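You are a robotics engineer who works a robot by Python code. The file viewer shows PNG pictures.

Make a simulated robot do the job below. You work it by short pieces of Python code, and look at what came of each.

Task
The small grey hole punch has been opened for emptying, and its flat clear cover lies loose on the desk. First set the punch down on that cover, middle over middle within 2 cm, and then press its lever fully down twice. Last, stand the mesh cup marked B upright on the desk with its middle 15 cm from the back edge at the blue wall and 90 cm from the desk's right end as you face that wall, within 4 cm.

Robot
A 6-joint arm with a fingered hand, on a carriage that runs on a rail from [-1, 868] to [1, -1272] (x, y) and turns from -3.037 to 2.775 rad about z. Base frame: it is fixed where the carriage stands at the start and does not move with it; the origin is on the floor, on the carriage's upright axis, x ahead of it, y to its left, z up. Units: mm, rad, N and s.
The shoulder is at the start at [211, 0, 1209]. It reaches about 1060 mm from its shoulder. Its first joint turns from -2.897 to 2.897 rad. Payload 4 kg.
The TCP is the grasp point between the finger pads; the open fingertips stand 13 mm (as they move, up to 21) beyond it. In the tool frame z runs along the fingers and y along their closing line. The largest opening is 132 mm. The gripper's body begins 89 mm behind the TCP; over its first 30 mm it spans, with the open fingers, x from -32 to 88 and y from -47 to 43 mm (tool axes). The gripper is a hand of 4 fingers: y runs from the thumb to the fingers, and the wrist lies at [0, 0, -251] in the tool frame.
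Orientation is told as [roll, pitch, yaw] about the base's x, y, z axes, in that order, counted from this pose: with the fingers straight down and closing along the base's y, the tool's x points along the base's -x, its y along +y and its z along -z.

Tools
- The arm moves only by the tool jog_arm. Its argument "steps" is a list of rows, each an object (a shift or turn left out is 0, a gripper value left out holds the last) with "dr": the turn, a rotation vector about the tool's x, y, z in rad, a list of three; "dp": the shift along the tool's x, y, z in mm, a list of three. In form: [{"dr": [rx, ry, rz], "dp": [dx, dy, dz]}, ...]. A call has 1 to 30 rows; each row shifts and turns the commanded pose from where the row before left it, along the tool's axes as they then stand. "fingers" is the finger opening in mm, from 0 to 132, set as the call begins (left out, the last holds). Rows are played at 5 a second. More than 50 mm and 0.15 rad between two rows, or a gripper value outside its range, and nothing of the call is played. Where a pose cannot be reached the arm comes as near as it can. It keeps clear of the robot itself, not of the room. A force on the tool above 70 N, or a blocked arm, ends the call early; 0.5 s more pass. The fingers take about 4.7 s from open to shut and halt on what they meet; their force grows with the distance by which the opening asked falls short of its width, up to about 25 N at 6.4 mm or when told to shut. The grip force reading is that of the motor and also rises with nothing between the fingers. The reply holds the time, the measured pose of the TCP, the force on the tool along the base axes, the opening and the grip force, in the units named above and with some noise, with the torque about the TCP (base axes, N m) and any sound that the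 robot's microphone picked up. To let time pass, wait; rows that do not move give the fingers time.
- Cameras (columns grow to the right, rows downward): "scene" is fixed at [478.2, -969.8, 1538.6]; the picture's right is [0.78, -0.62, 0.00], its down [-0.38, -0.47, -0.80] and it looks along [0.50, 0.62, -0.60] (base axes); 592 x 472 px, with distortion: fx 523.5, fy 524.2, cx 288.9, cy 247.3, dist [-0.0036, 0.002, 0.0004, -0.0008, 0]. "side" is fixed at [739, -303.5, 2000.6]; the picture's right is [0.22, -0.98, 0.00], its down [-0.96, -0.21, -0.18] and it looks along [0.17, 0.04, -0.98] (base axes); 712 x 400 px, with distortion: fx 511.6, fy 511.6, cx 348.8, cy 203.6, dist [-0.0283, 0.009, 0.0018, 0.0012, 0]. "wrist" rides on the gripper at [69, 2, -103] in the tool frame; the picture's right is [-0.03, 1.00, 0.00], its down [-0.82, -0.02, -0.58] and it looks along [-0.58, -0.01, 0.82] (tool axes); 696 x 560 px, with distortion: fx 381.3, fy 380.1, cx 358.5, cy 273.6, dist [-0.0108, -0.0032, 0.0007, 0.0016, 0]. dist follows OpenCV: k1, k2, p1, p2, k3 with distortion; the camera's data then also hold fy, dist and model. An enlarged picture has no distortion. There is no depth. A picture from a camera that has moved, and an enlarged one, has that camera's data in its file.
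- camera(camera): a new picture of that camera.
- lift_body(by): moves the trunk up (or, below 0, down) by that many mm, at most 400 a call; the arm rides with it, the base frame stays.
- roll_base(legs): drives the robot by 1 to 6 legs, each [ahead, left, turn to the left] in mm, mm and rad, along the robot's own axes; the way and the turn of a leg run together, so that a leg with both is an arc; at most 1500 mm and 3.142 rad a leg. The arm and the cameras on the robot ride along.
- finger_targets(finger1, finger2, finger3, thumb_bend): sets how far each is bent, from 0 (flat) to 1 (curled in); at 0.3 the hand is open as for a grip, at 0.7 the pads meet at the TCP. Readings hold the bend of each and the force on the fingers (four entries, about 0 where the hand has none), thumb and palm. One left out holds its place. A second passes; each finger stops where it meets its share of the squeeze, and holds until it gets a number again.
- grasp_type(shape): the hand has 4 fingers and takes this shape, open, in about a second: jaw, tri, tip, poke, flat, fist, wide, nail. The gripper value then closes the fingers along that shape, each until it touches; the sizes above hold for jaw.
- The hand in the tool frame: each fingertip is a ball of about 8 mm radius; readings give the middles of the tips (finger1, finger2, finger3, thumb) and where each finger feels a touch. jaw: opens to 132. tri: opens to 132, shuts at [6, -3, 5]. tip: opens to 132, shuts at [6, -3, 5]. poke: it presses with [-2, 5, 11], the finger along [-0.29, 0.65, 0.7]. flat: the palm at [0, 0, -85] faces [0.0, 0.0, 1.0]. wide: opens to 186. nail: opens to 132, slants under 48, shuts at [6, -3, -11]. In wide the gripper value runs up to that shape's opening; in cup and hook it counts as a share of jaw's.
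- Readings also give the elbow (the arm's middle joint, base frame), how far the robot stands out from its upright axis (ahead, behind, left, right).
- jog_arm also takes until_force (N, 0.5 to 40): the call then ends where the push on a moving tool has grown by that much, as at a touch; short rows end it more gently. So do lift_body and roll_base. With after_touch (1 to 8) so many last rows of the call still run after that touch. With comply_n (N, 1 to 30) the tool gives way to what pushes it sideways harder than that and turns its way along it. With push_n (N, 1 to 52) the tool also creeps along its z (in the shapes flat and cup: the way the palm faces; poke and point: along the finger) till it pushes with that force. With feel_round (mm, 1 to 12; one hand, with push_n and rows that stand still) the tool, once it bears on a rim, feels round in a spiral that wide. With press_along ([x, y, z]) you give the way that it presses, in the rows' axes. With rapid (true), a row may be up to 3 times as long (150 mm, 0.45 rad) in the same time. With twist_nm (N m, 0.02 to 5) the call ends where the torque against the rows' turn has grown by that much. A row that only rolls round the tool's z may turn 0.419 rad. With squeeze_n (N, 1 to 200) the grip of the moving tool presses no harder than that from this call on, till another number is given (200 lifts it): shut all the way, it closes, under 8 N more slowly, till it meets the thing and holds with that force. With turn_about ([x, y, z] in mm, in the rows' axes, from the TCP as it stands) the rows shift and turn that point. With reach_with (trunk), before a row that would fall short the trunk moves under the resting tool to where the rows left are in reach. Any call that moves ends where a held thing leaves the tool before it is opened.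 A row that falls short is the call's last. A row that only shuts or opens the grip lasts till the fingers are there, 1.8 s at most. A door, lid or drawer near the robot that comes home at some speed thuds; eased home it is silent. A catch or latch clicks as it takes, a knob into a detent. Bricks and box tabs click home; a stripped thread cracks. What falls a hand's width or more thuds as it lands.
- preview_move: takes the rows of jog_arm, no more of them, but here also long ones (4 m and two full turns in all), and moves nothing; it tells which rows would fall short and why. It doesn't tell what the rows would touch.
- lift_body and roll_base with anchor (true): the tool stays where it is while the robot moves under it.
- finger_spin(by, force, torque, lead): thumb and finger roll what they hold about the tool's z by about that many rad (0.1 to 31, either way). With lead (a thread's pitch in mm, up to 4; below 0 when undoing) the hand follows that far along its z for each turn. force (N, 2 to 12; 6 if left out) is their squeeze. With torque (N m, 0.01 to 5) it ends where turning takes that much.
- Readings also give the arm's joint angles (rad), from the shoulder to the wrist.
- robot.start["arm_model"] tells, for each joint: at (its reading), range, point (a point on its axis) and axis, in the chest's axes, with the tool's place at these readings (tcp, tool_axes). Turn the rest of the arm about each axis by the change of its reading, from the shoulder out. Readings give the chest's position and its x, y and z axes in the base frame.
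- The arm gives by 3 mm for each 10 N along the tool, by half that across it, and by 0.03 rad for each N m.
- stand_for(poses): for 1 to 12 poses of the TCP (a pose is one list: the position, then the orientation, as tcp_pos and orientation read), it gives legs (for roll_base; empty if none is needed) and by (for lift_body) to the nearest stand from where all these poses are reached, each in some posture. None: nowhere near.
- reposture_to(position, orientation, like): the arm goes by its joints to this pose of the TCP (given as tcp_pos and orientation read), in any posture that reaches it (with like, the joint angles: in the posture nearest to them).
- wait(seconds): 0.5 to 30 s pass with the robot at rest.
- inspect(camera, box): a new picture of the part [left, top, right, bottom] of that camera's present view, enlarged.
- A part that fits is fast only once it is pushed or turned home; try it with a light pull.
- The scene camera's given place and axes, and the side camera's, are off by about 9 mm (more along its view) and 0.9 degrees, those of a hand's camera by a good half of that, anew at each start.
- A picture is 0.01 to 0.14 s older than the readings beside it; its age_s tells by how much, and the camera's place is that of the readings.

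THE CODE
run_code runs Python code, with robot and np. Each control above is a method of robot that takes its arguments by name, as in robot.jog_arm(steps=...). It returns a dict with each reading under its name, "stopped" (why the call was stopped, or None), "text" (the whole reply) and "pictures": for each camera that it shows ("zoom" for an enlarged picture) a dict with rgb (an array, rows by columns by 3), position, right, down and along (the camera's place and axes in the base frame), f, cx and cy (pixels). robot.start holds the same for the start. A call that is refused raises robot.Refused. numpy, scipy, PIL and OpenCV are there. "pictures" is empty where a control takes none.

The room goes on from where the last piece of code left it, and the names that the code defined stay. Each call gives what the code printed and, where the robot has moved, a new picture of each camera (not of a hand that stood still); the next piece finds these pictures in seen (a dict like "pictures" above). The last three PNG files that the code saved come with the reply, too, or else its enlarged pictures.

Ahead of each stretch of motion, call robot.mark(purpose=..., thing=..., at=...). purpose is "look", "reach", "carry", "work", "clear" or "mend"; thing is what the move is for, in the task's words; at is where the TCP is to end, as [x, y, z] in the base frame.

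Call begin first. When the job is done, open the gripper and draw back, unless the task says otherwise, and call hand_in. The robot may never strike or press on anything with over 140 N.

Request:
begin()

```text
The code runs in /workdir/runs/start0.
time_s: 0.0
tcp_pos: [537.5, -401.9, 1049.3]
orientation: [0.001, 0.001, 0.0]
force: [0.5, 0.1, -0.5]
ft_torque: [0.01, -0.03, 0.02]
gripper_width: 131.6
grip_force: 0.1
shape: jaw
bend: [0.3, 0.3, 0.3, 0.3]
finger forces: [0.0, 0.1, 0.0, 0.0, 0.0, 0.0]
fingertips: [[17.2, 74.4, 5.0], [-17.8, 74.2, 5.4], [-18.4, -73.7, 4.7], [18.0, -73.9, 4.9]]
joint angles: [0.888, 0.513, 0.0, 1.916, 0.0, 0.712, -2.459]
elbow: [362.8, -187.4, 1556.4]
trunk travel left (down, up): [-524.0, 105.0]
robot x, y, heading: [-0.7, 0.8, 0.0]
stands out: [601.0, 300.0, 1099.0, 1502.0]
chest position: [211.5, 1.5, 1209.3]
chest axes: [[1.0, 0.0, 0.0], [0.0, 1.0, 0.0], [0.0, 0.0, 1.0]]
at 0 s; pictures: scene, wrist, side
```

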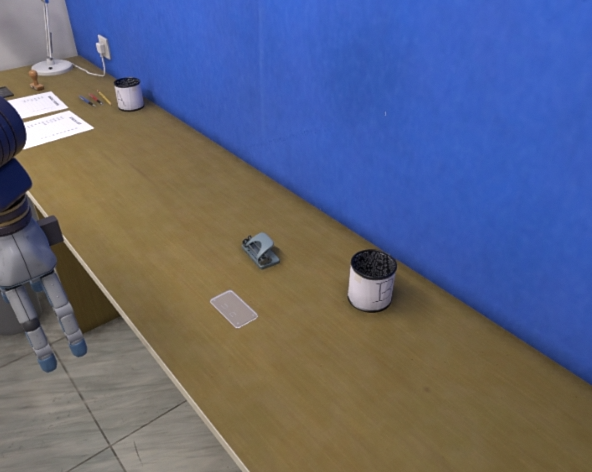

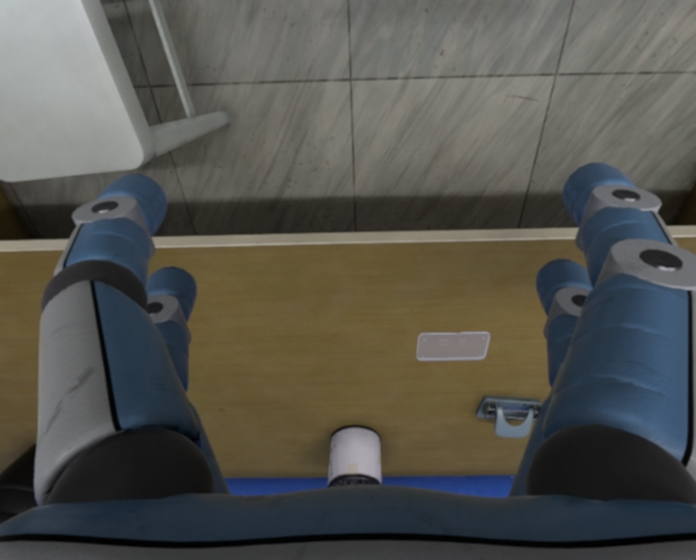

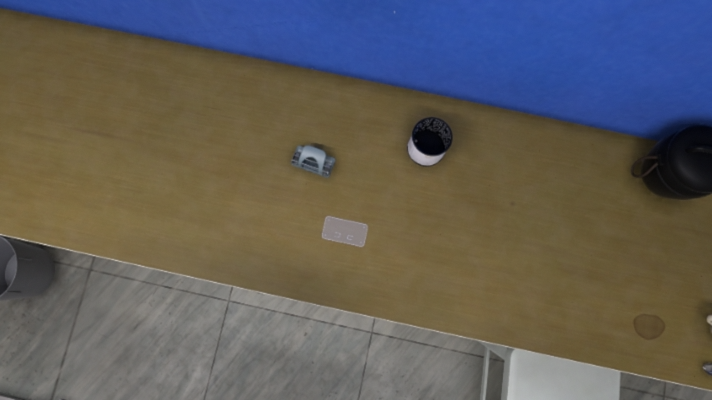

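```python
import numpy as np, cv2
from PIL import Image
s=robot.start
for k,v in s.items():
    if k not in('pictures','text'): print(k,v)
for k,p in s['pictures'].items():
    print(k,{a:b for a,b in p.items() if a!='rgb'})
a=robot.inspect(camera='scene',box=[195,215,315,335])
b=robot.inspect(camera='side',box=[270,125,400,255])
c=robot.inspect(camera='wrist',box=[400,310,560,450])
for r in (a,b,c):
    print({k:(v if k!='rgb' else v.shape) for k,v in r['pictures']['zoom'].items()})
```

```text
stopped None
time_s 0.0
tcp_pos [537.5, -401.9, 1049.3]
orientation [0.001, 0.001, 0.0]
force [0.5, 0.1, -0.5]
ft_torque [0.01, -0.03, 0.02]
gripper_width 131.6
grip_force 0.1
shape jaw
bend [0.3, 0.3, 0.3, 0.3]
finger forces [0.0, 0.1, 0.0, 0.0, 0.0, 0.0]
fingertips [[17.2, 74.4, 5.0], [-17.8, 74.2, 5.4], [-18.4, -73.7, 4.7], [18.0, -73.9, 4.9]]
joint angles [0.888, 0.513, 0.0, 1.916, 0.0, 0.712, -2.459]
elbow [362.8, -187.4, 1556.4]
trunk travel left (down, up) [-524.0, 105.0]
robot x, y, heading [-0.7, 0.8, 0.0]
stands out [601.0, 300.0, 1099.0, 1502.0]
chest position [211.5, 1.5, 1209.3]
chest axes [[1.0, 0.0, 0.0], [0.0, 1.0, 0.0], [0.0, 0.0, 1.0]]
arm_model {'at': [0.88872, 0.51295, 0.0, 1.91672, -0.00017, 0.71192, -2.45952], 'range': [[-2.86234, 2.86234], [-1.46608, 2.05949], [0.0, 0.0], [0.03491, 2.56563], [-2.86234, 2.86234], [-2.00713, 2.00713], [-3.00197, 3.00197]], 'point': [[0.0, 0.0, -162.5], [0.0, 0.0, 0.0], [39.4, -48.5, 110.8], [153.2, -188.6, 349.8], [221.8, -273.2, 284.8], [327.1, -402.8, 91.3], [327.1, -402.9, 21.3]], 'axis': [[0.0, 0.0, -1.0], [0.7763, 0.6304, 0.0], [0.0, 0.0, 0.0], [0.7763, 0.6304, 0.0], [0.4118, -0.5071, -0.7571], [0.7762, 0.6304, -0.0001], [0.0, -0.0001, -1.0]], 'slides': [False, False, False, False, False, False, False], 'tcp': [327.1, -402.9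, -160.1], 'tool_axes': [[-1.0, -0.0001, 0.0], [-0.0001, 1.0, -0.0001], [0.0, -0.0001, -1.0]]}
scene {'position': array([ 478.2, -969.8, 1538.6]), 'right': array([ 0.781 , -0.6246,  0.    ]), 'down': array([-0.3775, -0.472 , -0.7967]), 'along': array([ 0.4976,  0.6222, -0.6044]), 'f': 523.5, 'cx': 288.9, 'cy': 247.3, 'fy': 524.2, 'dist': array([-0.0036,  0.002 ,  0.0004, -0.0008,  0.    ]), 'model': 'radial', 'age_s': 0.075}
wrist {'position': array([ 470. , -402. , 1149.5]), 'right': array([ 0.0254,  0.9997, -0.    ]), 'down': array([ 0.8167, -0.0207,  0.5767]), 'along': array([ 0.5765, -0.0146, -0.8169]), 'f': 381.3, 'cx': 358.5, 'cy': 273.6, 'fy': 380.1, 'dist': array([-0.0108, -0.0032,  0.0007,  0.0016,  0.    ]), 'model': 'radial', 'age_s': 0.043}
side {'position': array([ 739. , -303.5, 2000.6]), 'right': array([ 0.2156, -0.9765,  0.    ]), 'down': array([-0.9607, -0.2121, -0.179 ]), 'along': array([ 0.1748,  0.0386, -0.9838]), 'f': 511.6, 'cx': 348.8, 'cy': 203.6, 'fy': 511.6, 'dist': array([-0.0283,  0.009 ,  0.0018,  0.0012,  0.    ]), 'model': 'radial', 'age_s': 0.078}
{'position': array([ 478.2, -969.8, 1538.6]), 'right': array([ 0.781 , -0.6246,  0.    ]), 'down': array([-0.3775, -0.472 , -0.7967]), 'along': array([ 0.4976,  0.6222, -0.6044]), 'f': 2079.6, 'cx': 430.5, 'cy': 128.1, 'age_s': 0.075, 'rgb': (476, 592, 3)}
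{'position': array([ 739. , -303.5, 2000.6]), 'right': array([ 0.2156, -0.9765,  0.    ]), 'down': array([-0.9607, -0.2121, -0.179 ]), 'along': array([ 0.1748,  0.0386, -0.9838]), 'f': 1562.5, 'cx': 398.3, 'cy': 240.6, 'age_s': 0.078, 'rgb': (398, 712, 3)}
{'position': array([ 470. , -402. , 1149.5]), 'right': array([ 0.0254,  0.9997, -0.    ]), 'down': array([ 0.8167, -0.0207,  0.5767]), 'along': array([ 0.5765, -0.0146, -0.8169]), 'f': 1519.4, 'cx': -136.9, 'cy': -145.4, 'age_s': 0.043, 'rgb': (562, 696, 3)}
at 0 s; pictures: 002_zoom.png, 003_zoom.png, 004_zoom.png
```

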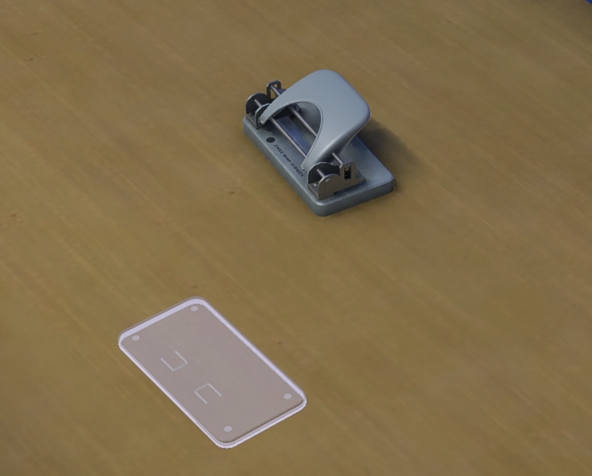

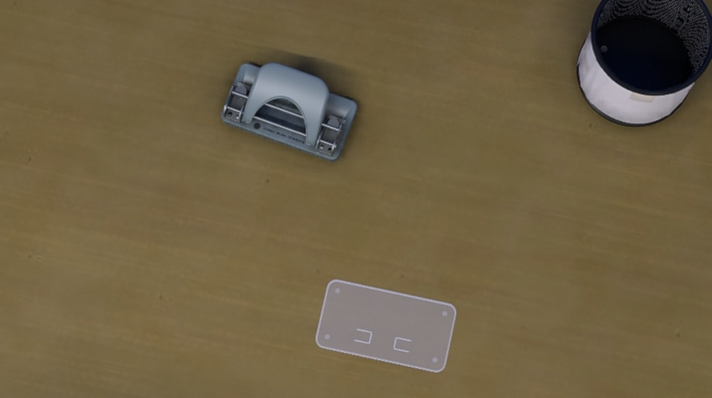

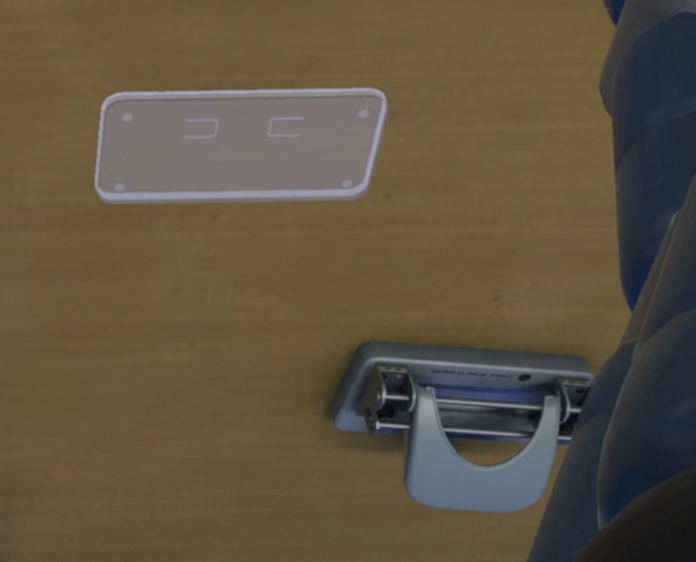

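```python
Z={}
def zoom(name,cam,box):
    r=robot.inspect(camera=cam,box=box); Z[name]=r['pictures']['zoom']; return Z[name]
Z['a']=a['pictures']['zoom'];Z['b']=b['pictures']['zoom'];Z['c']=c['pictures']['zoom']
def ray(p,u,v):
    f=p['f'];fy=p.get('fy',f)
    if 'dist' in p:
        K=np.array([[f,0,p['cx']],[0,fy,p['cy']],[0,0,1.]])
        x,y=cv2.undistortPoints(np.array([[[u,v]]],float),K,np.array(p['dist'],float))[0,0]
    else: x,y=(u-p['cx'])/f,(v-p['cy'])/fy
    d=np.array(p['along'])+x*np.array(p['right'])+y*np.array(p['down'])
    return np.array(p['position'],float),d/np.linalg.norm(d)
def onz(p,u,v,z):
    o,d=ray(p,u,v); return o+d*(z-o[2])/d[2]
def tri(*obs):
    A=np.zeros((3,3));B=np.zeros(3);R=[ray(*o) for o in obs]
    for o,d in R:
        M=np.eye(3)-np.outer(d,d);A+=M;B+=M@o
    X=np.linalg.solve(A,B)
    return X.round(1),[round(float(np.linalg.norm(np.cross(X-o,d))),1) for o,d in R]
def proj(p,X):
    X=np.atleast_2d(X)-np.array(p['position'])
    c=np.stack([X@p['right'],X@p['down'],X@p['along']],1)
    f=p['f'];fy=p.get('fy',f)
    K=np.array([[f,0,p['cx']],[0,fy,p['cy']],[0,0,1.]])
    return cv2.projectPoints(c,np.zeros(3),np.zeros(3),K,np.array(p.get('dist',np.zeros(5)),float))[0][:,0]
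zoom('ps','scene',[232,222,292,280])
zoom('pt','side',[285,135,345,185])
zoom('cs','scene',[330,240,420,320])
```

```text
at 0 s; pictures: 005_zoom.png, 006_zoom.png, 007_zoom.png
```

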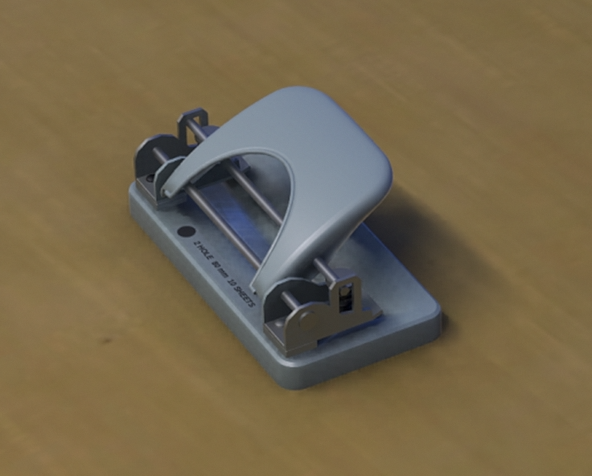

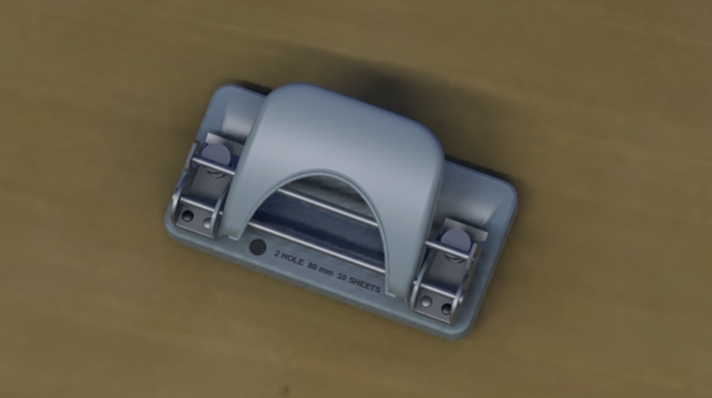

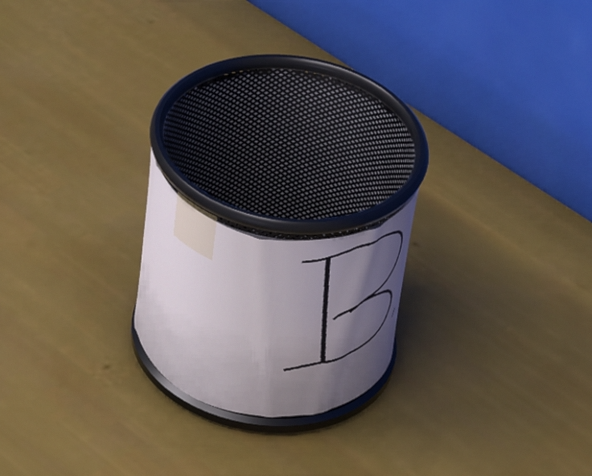

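```python
zoom('vs','scene',[204,282,264,334])
zoom('vt','side',[315,207,375,257])
zoom('vw','wrist',[410,320,500,375])
```

```text
at 0 s; pictures: 008_zoom.png, 009_zoom.png, 010_zoom.png
```

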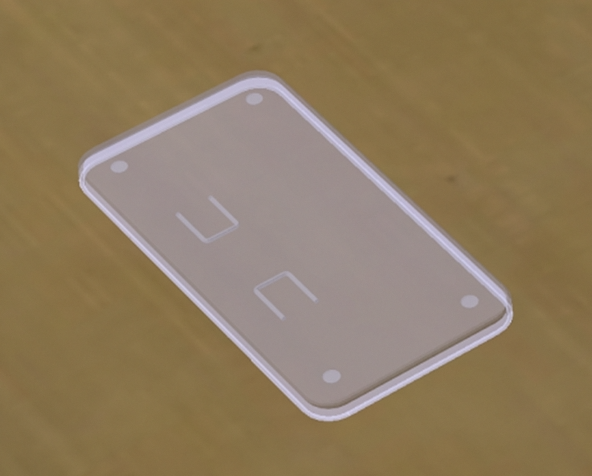

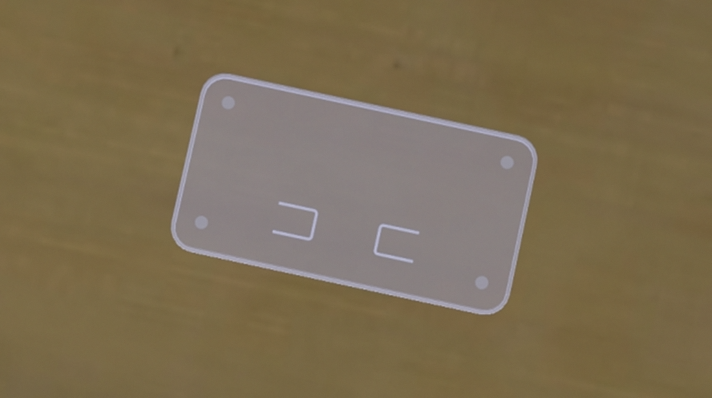

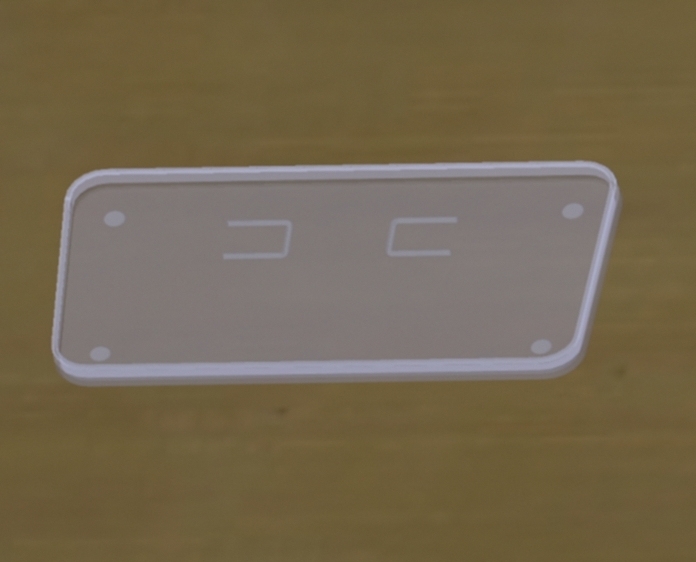

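```python
zoom('e1','side',[500,100,712,400])
zoom('e2','wrist',[0,180,240,520])
zoom('ct','side',[395,110,465,175])
```

```text
at 0 s; pictures: 011_zoom.png, 012_zoom.png, 013_zoom.png
```

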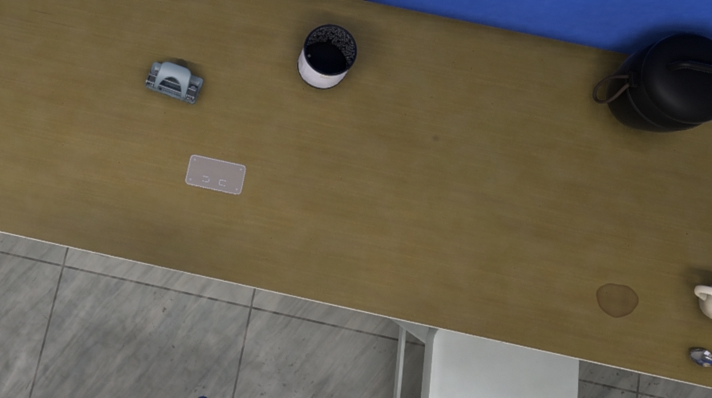

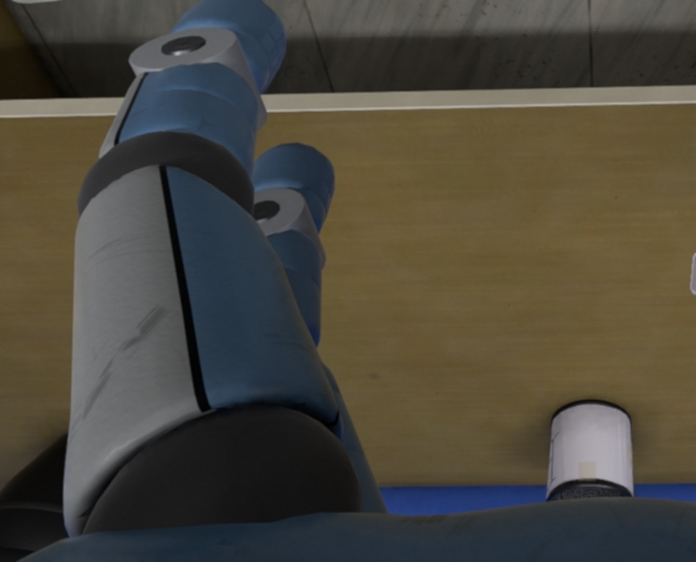

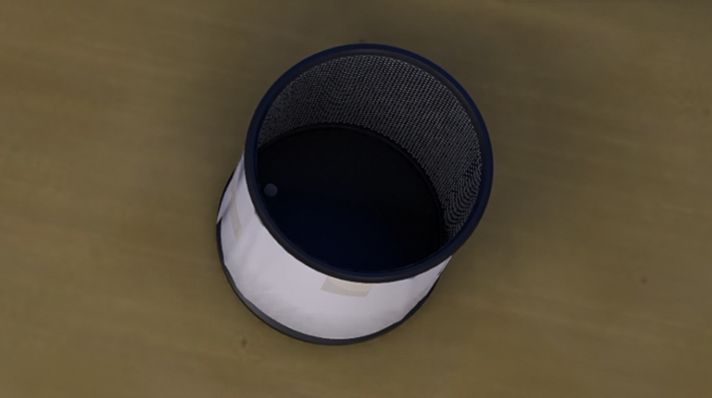

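```python
D={'nl':[(119,166),(201,222),(572,211)],'fl':[(254,98),(228,102),(541,346)],'fr':[(469,301),(507,162),(100,353)],'nr':[(331,376),(481,283),(114,218)]}
for k,(s_,t_,w_) in D.items():
    S=(Z['vs'],*s_);T=(Z['vt'],*t_);W=(Z['vw'],*w_)
    print(k,tri(S,T,W),tri(S,T),tri(S,W),tri(T,W))
S=(Z['ps'],186,231);T=(Z['pt'],257,246);W=(Z['c'],525,377)
print('dot',tri(S,T,W),tri(S,T),tri(S,W),tri(T,W))
P0=robot.start['pictures']
for n in P0: Image.fromarray(P0[n]['rgb']).resize((P0[n]['rgb'].shape[1]*2,P0[n]['rgb'].shape[0]*2),Image.LANCZOS).save(f'full_{n}.png')
```

```text
nl (array([ 872.4, -220.8,  756.4]), [6.5, 5.1, 10.3]) (array([ 872.6, -216.8,  761.7]), [1.6, 1.6]) (array([ 865.3, -230.4,  766.3]), [7.4, 7.4]) (array([ 875.3, -221. ,  745.2]), [6.5, 6.5])
fl (array([ 910.7, -220.4,  755.5]), [6.9, 4.9, 10.5]) (array([ 910.7, -216.7,  761.6]), [1.7, 1.7]) (array([ 903.9, -229.1,  764.2]), [7.8, 7.8]) (array([ 913.8, -220.7,  744.2]), [6.3, 6.3])
fr (array([ 910.6, -308. ,  755.7]), [6.3, 4.2, 9.2]) (array([ 911.2, -304.6,  760.9]), [1.8, 1.8]) (array([ 905.7, -313.6,  761.8]), [7.2, 7.2]) (array([ 913. , -309.1,  745.4]), [5.5, 5.5])
nr (array([ 872.2, -308.3,  756.6]), [5.9, 4.5, 9.0]) (array([ 873.1, -304.6,  760.9]), [1.8, 1.8]) (array([ 867.3, -314.4,  763.4]), [6.7, 6.7]) (array([ 874.3, -309.3,  746.6]), [5.6, 5.6])
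dot (array([1029.9, -125.7,  757.9]), [8.4, 5.2, 12.0]) (array([1028.2, -122.9,  766.9]), [2.0, 2.0]) (array([1022.7, -135.2,  765.5]), [9.5, 9.5]) (array([1034. , -125.4,  745.9]), [7.0, 7.0])
at 0 s; pictures: full_scene.png, full_wrist.png, full_side.png
```

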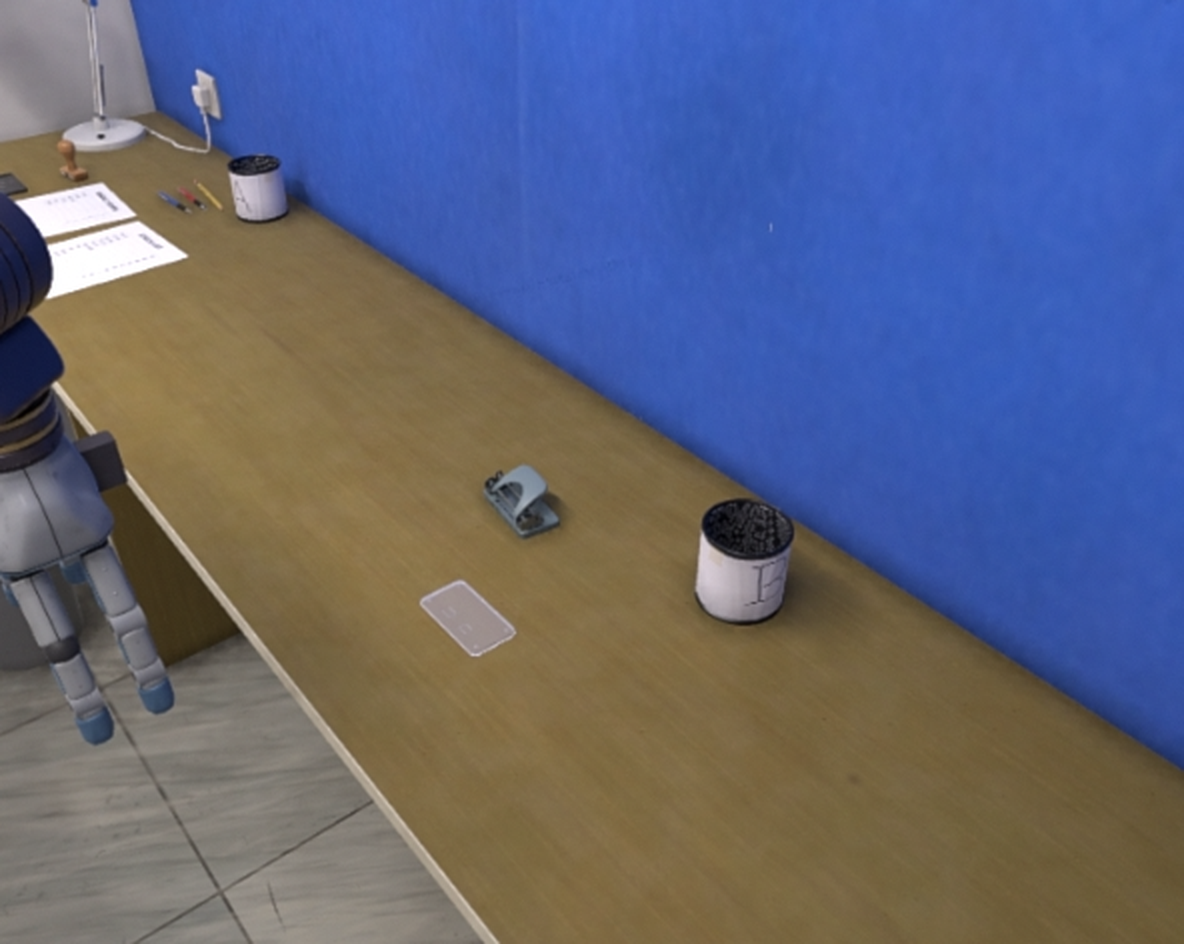

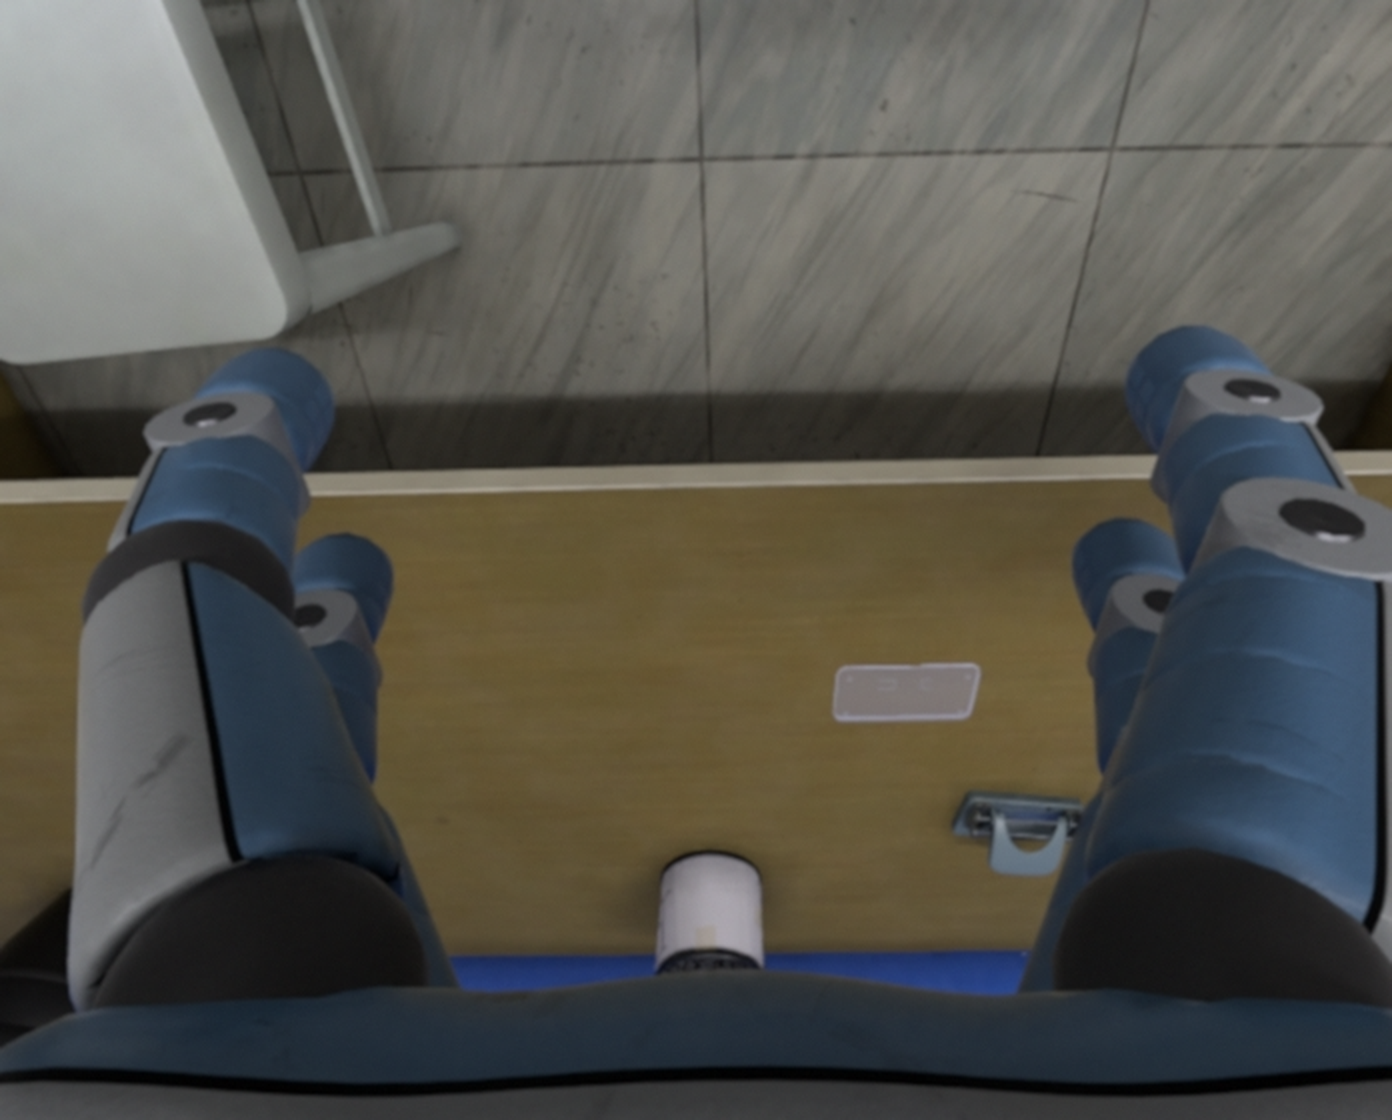

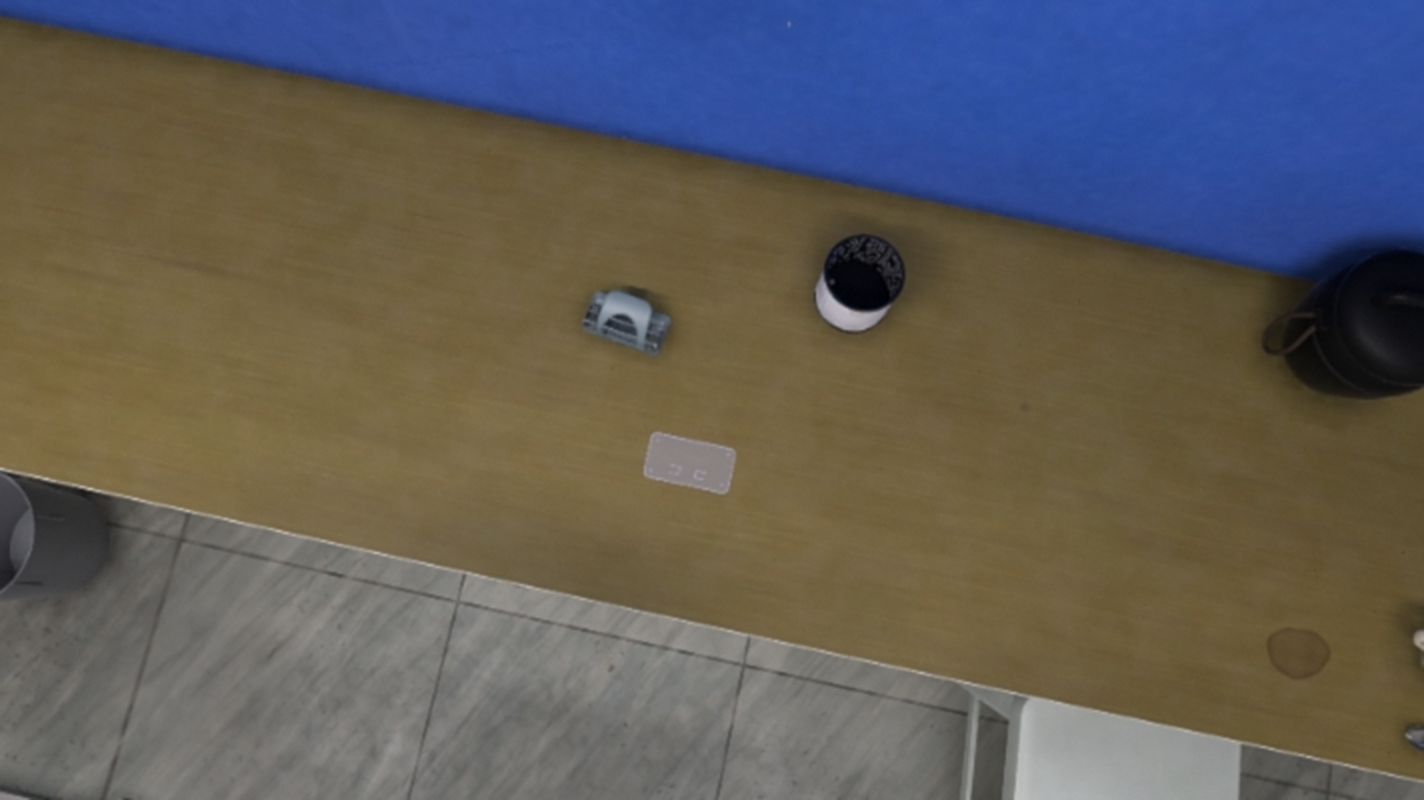

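```python
zoom('fs','scene',[20,315,125,395])
zoom('pw','wrist',[465,385,555,445])
zoom('ls','scene',[0,20,160,130])
for n,pts in {'side':[(181,540),(459,602),(745,665),(1330,790)],'wrist':[(702,157),(1112,148),(299,173)],'scene':[(221,893),(103,687),(166,667)]}.items():
    for u,v in pts: print(n,onz(P0[n],u/2-.25,v/2-.25,0).round())
print('back left corner',onz(P0['scene'],78,56,752))
for u,v in [(0,8),(350,77),(640,136),(0,234),(350,313),(711,391),(711,150)]: print(onz(P0['side'],u,v,752).round())
```

```text
side [620. 707.   0.]
side [624. 143.   0.]
side [ 628. -419.    0.]
side [  639. -1540.     0.]
wrist [ 629. -428.    0.]
wrist [631. 126.   0.]
wrist [ 632. -984.    0.]
scene [628. 144.   0.]
scene [630. 711.   0.]
scene [747. 685.   0.]
back left corner [1283.51419838 1656.05413297  752.        ]
[1285.  789.  752.]
[1289. -185.  752.]
[1294. -945.  752.]
[700. 577. 752.]
[ 702. -314.  752.]
[  708. -1182.   752.]
[ 1298. -1128.   752.]
at 0 s; pictures: 014_zoom.png, 015_zoom.png, 016_zoom.png
```

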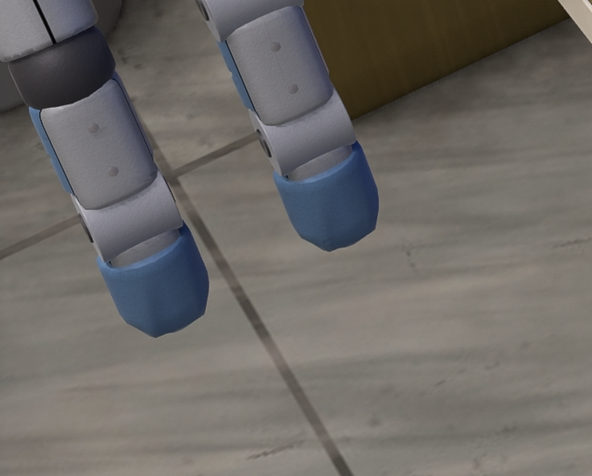

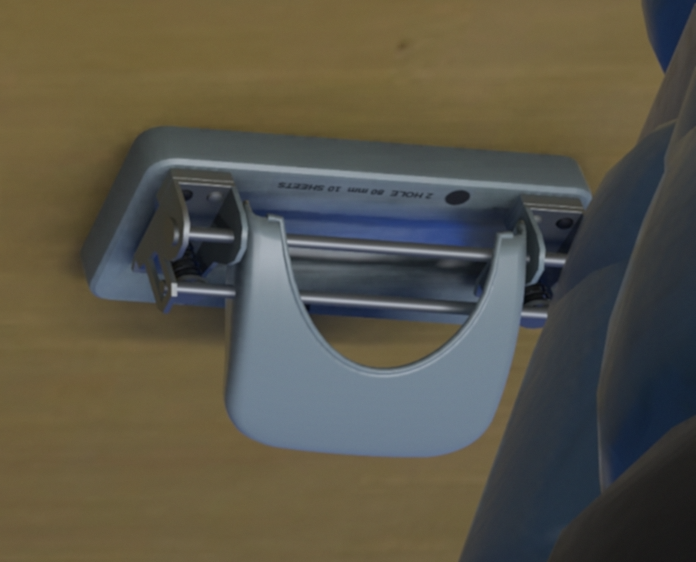

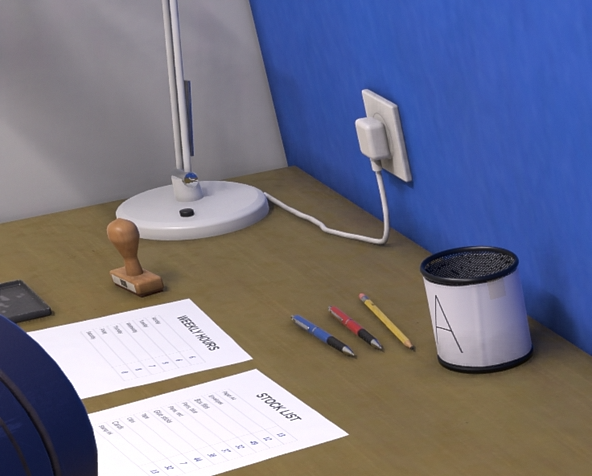

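```python
from scipy.spatial.transform import Rotation as Rot
from scipy.optimize import least_squares
def camname(p):
    if np.allclose(p['position'],P0['scene']['position']): return 'scene'
    if np.allclose(p['position'],P0['side']['position']): return 'side'
    return 'wrist'
CORR={k:np.zeros(6) for k in ('scene','side','wrist')}
def fix(p,C=None):
    c=(C or CORR)[camname(p)]
    R=np.stack([p['right'],p['down'],p['along']],1)
    R2=R@Rot.from_rotvec(c[:3]).as_matrix()
    q=dict(p);q['position']=np.array(p['position'])+R@c[3:];q['right'],q['down'],q['along']=R2.T
    return q
def nrm(p,u,v):
    o,d=ray(p,u,v); R=np.stack([p['right'],p['down'],p['along']],1); c=np.linalg.solve(R,d); return c/np.linalg.norm(c)
OBS=[] # name, pic, u,v, sigma(px)
KIND={}
def add(name,kind,*obs,s=2.0):
    KIND[name]=kind
    for p,u,v in obs: OBS.append((name,camname(p),np.stack([p['right'],p['down'],p['along']],1),np.array(p['position'],float),nrm(p,u,v),max(s/p['f'],0.0015 if camname(p)=='wrist' else 0)))
for k,(s_,t_,w_) in D.items(): add(k,'cover',(Z['vs'],*s_),(Z['vt'],*t_),(Z['vw'],*w_))
add('pdot','free',(Z['ps'],186,231),(Z['pt'],257,246),(Z['pw'],456,197))
add('s1','desk',(Z['vs'],251,47),(Z['vt'],177,52),(Z['vw'],620,371),s=3)
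add('s2','desk',(Z['vs'],452,179),(Z['vt'],396,65),(Z['vw'],281,411),s=3)
add('s3','desk',(Z['ps'],106,340),(Z['pt'],286,391),(Z['pw'],403,45),s=3)
add('s4','desk',(Z['cs'],105,367),(Z['ct'],243,342),s=3)
add('s5','desk',(P0['scene'],426.7,389),(P0['side'],512.2,203.3),(Z['e2'],374,376),s=1)
h=lambda n,u,v:(P0[n],u/2-.25,v/2-.25)
add('f1','floor',h('side',181,540),(Z['fs'],174,176),s=1)
add('f2','floor',h('side',459,602),h('wrist',1112,148),h('scene',221,893),s=1)
add('f3','floor',h('side',745,665),h('wrist',702,157),s=1)
LINES=[]
def addline(name,p,u,v,s=1.0):
    LINES.append((name,camname(p),np.stack([p['right'],p['down'],p['along']],1),np.array(p['position'],float),nrm(p,u,v),max(s/p['f'],0.0015)))
def blue_edge(p,u,v0,v1):
    im=p['rgb'].astype(float); col=(im[v0:v1,u-1:u+2,2]-im[v0:v1,u-1:u+2,0]).mean(1)
    g=np.abs(np.diff(col)); i=g.argmax(); lo=max(i-2,0); w=g[lo:i+3]; return v0+(np.arange(lo,lo+len(w))*w).sum()/w.sum()+.5
for u in (20,170,320,500,600): addline('back',P0['side'],u,blue_edge(P0['side'],u,max(0,int(8+u*.2)-10),int(8+u*.2)+10))
for u in (180,260,340,450,580): addline('back',P0['scene'],u,blue_edge(P0['scene'],u,int(56+(u-78)*.64)-12,int(56+(u-78)*.64)+12))
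for u in (240,300,420,500): addline('back',P0['wrist'],u,blue_edge(P0['wrist'],u,468,484))
for u,v in [(20,502),(400,495),(750,488),(1100,481),(1380,476)]: addline('front',*h('wrist',u,v))
for u,v in [(4,468),(465,573),(750,636),(1420,780)]: addline('front',*h('side',u,v))
for u,v in [(500,942),(130,475)]: addline('front',*h('scene',u,v))
FIXED={}
def BA(deskprior=(752,20),verbose=True):
    global CORR,PTS,DESK,LN
    names=[n for n in KIND]
    X0=[]
    for n in names:
        A=np.zeros((3,3));B=np.zeros(3)
        for o in OBS:
            if o[0]==n:
                d=o[2]@o[4];M=np.eye(3)-np.outer(d,d);A+=M;B+=M@o[3]
        X0.append(FIXED[n][0] if n in FIXED else np.linalg.solve(A,B))
    x0=np.r_[np.zeros(18),752,1290,700,0,np.ravel(X0)]
    cams=('scene','side','wrist')
    def res(x):
        C={k:x[6*i:6*i+6] for i,k in enumerate(cams)};Rm={k:Rot.from_rotvec(C[k][:3]).as_matrix() for k in C}
        dz,xb,xf,sl=x[18:22];P=dict(zip(names,x[22:].reshape(-1,3)));r=[]
        for k in cams:
            m=0.55 if k=='wrist' else 1
            r+=list(C[k][:3]/(0.009*m))+list(C[k][3:]/(np.array([5,5,8])*m))
        r.append((dz-deskprior[0])/deskprior[1]); r.append(sl/0.01)
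        for n,c,R,t,d,s in OBS:
            q=(R@Rm[c]).T@(P[n]-t-R@C[c][3:]);q/=np.linalg.norm(q);r+=list((q-d)/s)
        for n in names:
            k=KIND[n]
            if k=='desk': r.append((P[n][2]-dz)/.2)
            if k=='cover': r.append((P[n][2]-dz-1)/.5)
            if k=='floor': r.append(P[n][2]/1)
            if n in FIXED: r+=list((P[n]-FIXED[n][0])/FIXED[n][1])
        for n,c,R,t,d,s in LINES:
            o=t+R@C[c][3:];dd=R@Rm[c]@d
            a=np.array([xb if n=='back' else xf,0,dz]);e=np.array([sl,1,0])
            nn=np.cross(a-o,e);r.append(nn@dd/np.linalg.norm(nn)/s)
        return np.array(r)
    sol=least_squares(res,x0,x_scale='jac',loss='soft_l1',f_scale=2);x=sol.x
    CORR={k:x[6*i:6*i+6] for i,k in enumerate(cams)};DESK=x[18];LN=x[19:22];PTS=dict(zip(names,x[22:].reshape(-1,3)))
    sd=np.sqrt(np.diag(np.linalg.inv(sol.jac.T@sol.jac)))
    if verbose:
        print('cost',sol.cost,len(sol.fun),'max',np.abs(sol.fun).max());print({k:v.round(4) for k,v in CORR.items()});print('desk',x[18:22].round(4),sd[18:22].round(4))
        for i,n in enumerate(names): print(n,PTS[n].round(1),sd[22+3*i:25+3*i].round(1))
np.set_printoptions(suppress=True,linewidth=160)
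BA()
ps,pt,pw=fix(Z['ps']),fix(Z['pt']),fix(Z['pw'])
print('pivot R end',tri((ps,308,321),(pt,461,295),(pw,176,235)))
print('rod R end',tri((ps,346,290),(pt,470,258),(pw,170,289)))
print('lever nose R',tri((ps,252,286),(pt,388,293),(pw,283,218)))
print('lever nose L',tri((ps,170,196),(pt,238,238),(pw,498,234)))
print('arch top',tri((ps,273,153),(pt,328,174),(pw,378,371)))
print('lever end mid',tri((ps,356,124),(pt,369,103),(pw,362,455)))
print('bracket near R top corner',tri((ps,286,350),(pt,449,323),(pw,175,179)))
print('tips',proj(fix(Z['fs']),[[538-18,-401.6-74,1044.3],[538+18,-401.6-74,1044.3]]))
```

```text
cost 15.226099197334392 165 max 2.347362424100145
{'scene': array([ 0.0016,  0.0055, -0.0021,  2.3392,  8.3425,  5.3909]), 'side': array([ 0.0041,  0.0078,  0.0042,  0.2997, -1.1971,  4.3972]), 'wrist': array([-0.0116,  0.0006, -0.0026,  0.9622,  1.0594, -9.2123])}
desk [ 752.1528 1298.6907  713.0669   -0.0003] [3.9256 6.3192 4.2717 0.004 ]
nl [ 881.  -223.5  753.4] [4.3 3.4 3.9]
fl [ 919.2 -223.4  753.5] [4.4 3.5 3.9]
fr [ 919.2 -311.7  753.5] [4.3 3.4 3.9]
nr [ 881.  -311.7  753.4] [4.2 3.3 3.9]
pdot [1036.9 -130.3  759.7] [4.8 3.8 4.1]
s1 [ 930.3 -205.2  752.1] [4.4 3.6 3.9]
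s2 [ 941.2 -273.1  752.1] [4.4 3.5 3.9]
s3 [ 994.6 -149.1  752.1] [4.7 3.8 3.9]
s4 [1096.7 -397.8  752.1] [4.9 3.7 3.9]
s5 [1055.5 -660.5  752.1] [4.8 4.  3.9]
f1 [640.8 689.   -0. ] [7.6 7.5 1. ]
f2 [639.7 130.3  -0. ] [6.6 5.6 1. ]
f3 [ 640.1 -428.6   -0. ] [6.5 5.  1. ]
pivot R end (array([1032.2, -197.1,  771. ]), [0.9, 0.3, 1.0])
rod R end (array([1043.9, -198.1,  776.6]), [1.1, 0.7, 1.1])
lever nose R (array([1028.5, -174.5,  770.4]), [0.5, 0.6, 0.9])
lever nose L (array([1035.5, -125.3,  770.3]), [0.2, 0.2, 0.1])
arch top (array([1055.8, -151.6,  790.9]), [1.5, 0.9, 2.0])
lever end mid (array([1079.6, -156.6,  795.2]), [1.0, 2.0, 2.9])
bracket near R top corner (array([1025.2, -195.3,  762.1]), [0.4, 0.5, 0.4])
tips [[172.15669194 283.48424079]
 [340.06975484 202.50921897]]
at 0 s; pictures: none, as the robot has not moved
```

```python
T0=np.array([538.2,-401.6,1049.3])
def tipw(t): return T0+np.array([-t[0],t[1],-t[2]])
add('t1','free',h('wrist',1190,385),s=3);FIXED['t1']=(tipw([18,74,5]),1)
add('t2','free',h('wrist',1122,567),s=3);FIXED['t2']=(tipw([-18,74,5]),1)
add('t3','free',h('wrist',343,582),s=3);add('t3','free',(Z['fs'],330,220),s=6);FIXED['t3']=(tipw([-18,-74,5]),1)
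add('t4','free',h('wrist',268,408),s=3);add('t4','free',(Z['fs'],157,305),s=6);FIXED['t4']=(tipw([18,-74,5]),1)
BA()
ps,pt,pw=fix(Z['ps']),fix(Z['pt']),fix(Z['pw'])
def ortho(p,c,z,half=70,sc=5,ang=0):
    n=int(2*half*sc);ii,jj=np.mgrid[0:n,0:n]
    a=half-ii/sc;b=half-jj/sc
    X=np.stack([c[0]+a*np.cos(ang)-b*np.sin(ang),c[1]+a*np.sin(ang)+b*np.cos(ang),np.full(a.shape,z)],-1).reshape(-1,3)
    uv=proj(p,X).reshape(n,n,2).astype(np.float32)
    im=cv2.remap(np.ascontiguousarray(p['rgb']),uv[...,0],uv[...,1],cv2.INTER_CUBIC)
    ov=im.copy()
    for k in range(0,n,10*sc): cv2.line(ov,(k,0),(k,n),(255,255,0),1);cv2.line(ov,(0,k),(n,k),(255,255,0),1)
    im=cv2.addWeighted(im,.8,ov,.2,0);cv2.drawMarker(im,(n//2,n//2),(255,0,0));return im
COV=np.mean([PTS[k] for k in D],0);print(COV)
for u,v in [(190,248),(430,335),(240,85),(500,177),(205,112),(168,210),(515,210),(475,318)]: print(onz(pt,u,v,DESK+5).round(1))
Image.fromarray(np.hstack([ortho(pt,[1048,-151],DESK+7,ang=-0.135),ortho(fix(Z['vt']),COV,DESK+2)])).save('o.png')
```

```text
cost 16.876979368964683 195 max 2.7830613421491988
{'scene': array([ 0.0004,  0.0067, -0.0012,  3.0322,  4.8546,  7.809 ]), 'side': array([ 0.0058,  0.0078,  0.005 ,  1.0034, -1.774 ,  5.0147]), 'wrist': array([-0.0138,  0.0016, -0.0019,  0.5292,  2.9333, -7.8906])}
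desk [ 753.936  1301.1214  715.9846    0.0005] [2.2407 5.0465 2.3476 0.0038]
nl [ 883.8 -223.7  755.2] [2.5 2.2 2.3]
fl [ 921.9 -223.7  755.2] [2.7 2.2 2.3]
fr [ 921.8 -311.7  755.3] [2.6 2.  2.3]
nr [ 883.6 -311.7  755.2] [2.4 2.  2.3]
pdot [1039.6 -130.7  761.3] [3.3 2.7 2.6]
s1 [ 933.  -205.5  753.9] [2.8 2.3 2.2]
s2 [ 943.8 -273.3  753.9] [2.7 2.2 2.2]
s3 [ 997.3 -149.5  753.9] [3.2 2.6 2.2]
s4 [1098.9 -397.9  753.9] [3.5 2.5 2.3]
s5 [1057.5 -660.   753.9] [3.5 2.8 2.2]
f1 [645.1 689.4  -0. ] [5.4 5.6 1. ]
f2 [644.  131.2   0. ] [4.4 4.1 1. ]
f3 [ 644.7 -427.9    0. ] [4.3 3.8 1. ]
t1 [ 520.  -327.5 1044.3] [0.9 0.9 0.9]
t2 [ 556.3 -327.6 1044.3] [0.9 0.9 0.9]
t3 [ 556.3 -475.5 1044.2] [0.8 0.9 0.9]
t4 [ 519.9 -475.8 1044.3] [0.8 0.9 0.9]
[ 902.77246963 -267.72513103  755.24111444]
[1035.1 -109.9  758.9]
[1023.5 -189.9  758.9]
[1090.4 -113.2  758.9]
[1078.3 -200.3  758.9]
[1079.3 -104.4  758.9]
[1045.6 -100.3  758.9]
[1068.7 -207.2  758.9]
[1031.9 -202.5  758.9]
at 0 s; pictures: o.png
```

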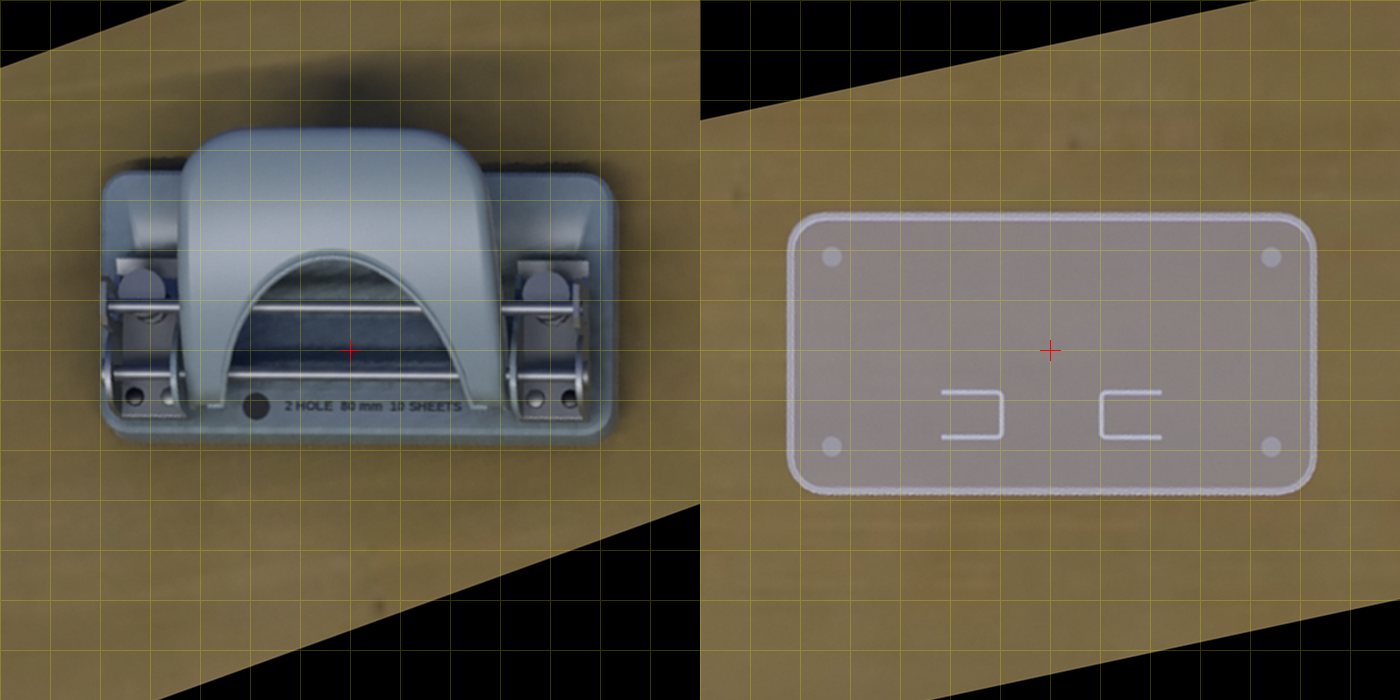

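```python
PC=np.array([1057.1,-154.0,DESK]);PY=-0.138
def pf(a,b,z,C=None,Y=None):
    C=PC if C is None else C;Y=PY if Y is None else Y
    a,b,z=np.broadcast_arrays(a,b,z)
    return np.stack([C[0]+a*np.cos(Y)-b*np.sin(Y),C[1]+a*np.sin(Y)+b*np.cos(Y),C[2]+z],-1)
def toP(X,C=None,Y=None):
    C=PC if C is None else C;Y=PY if Y is None else Y
    return (Rot.from_euler('z',-Y).apply(np.array(X)-C)).round(1)
def prof(p,b,sc=7,C=None,Y=None):
    ii,jj=np.mgrid[0:70*sc,0:100*sc];X=pf(jj/sc-50,b,60-ii/sc,C,Y).reshape(-1,3)
    uv=proj(p,X).reshape(*ii.shape,2).astype(np.float32)
    im=cv2.remap(np.ascontiguousarray(p['rgb']),uv[...,0],uv[...,1],cv2.INTER_CUBIC);im=cv2.convertScaleAbs(im,alpha=1.4);ov=im.copy()
    for k in range(0,100*sc,10*sc): cv2.line(ov,(k,0),(k,999),(255,255,0),1);cv2.line(ov,(0,k),(999,k),(255,255,0),1)
    im=cv2.addWeighted(im,.75,ov,.25,0);cv2.drawMarker(im,(50*sc,60*sc),(255,0,0));return im
for n,o in {'pivot':((ps,308,321),(pt,461,295),(pw,176,235)),'rod':((ps,346,290),(pt,470,258),(pw,170,289)),'noseR':((ps,252,286),(pt,388,293),(pw,283,218)),'noseL':((ps,170,196),(pt,238,238),(pw,498,234)),'arch':((ps,273,153),(pt,328,174),(pw,378,371)),'end':((ps,356,124),(pt,369,103))}.items(): print(n,toP(tri(*o)[0]))
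Image.fromarray(np.hstack([prof(ps,-47.5),prof(ps,-30.5)])).save('o.png')
def Rtool(yaw,tilt,roll=0): # fingers lean forward (along yaw) by tilt
    return (Rot.from_euler('xyz',[roll,-tilt,yaw])).as_matrix()@np.diag([-1.,1,-1])
def Rof(o): return Rot.from_euler('xyz',o).as_matrix()@np.diag([-1.,1,-1])
def ori(R): return Rot.from_matrix(R@np.diag([-1.,1,-1])).as_euler('xyz')
for t in (0,.15,.25,.35,.5,.6):
    r=robot.stand_for(poses=[[1057,-154,780,0,-t,PY],[902,-268,780,0,-t,0]]);print(t,r['text'])
```

```text
pivot [-16.1 -46.2  18.8]
rod [ -4.5 -45.4  24.5]
noseR [-22.9 -24.3  18.3]
noseL [-22.7  25.4  18.1]
arch [ 0.9  2.1 38.7]
end [25.4 -1.4 42.9]
0 legs: [[0.1, -74.1, 0.0]]
by: -200.0
0.15 legs: []
by: -200.0
0.25 legs: []
by: -200.0
0.35 legs: []
by: -200.0
0.5 legs: []
by: -200.0
0.6 legs: []
by: -200.0
at 0 s; pictures: scene, wrist, side, o.png
```

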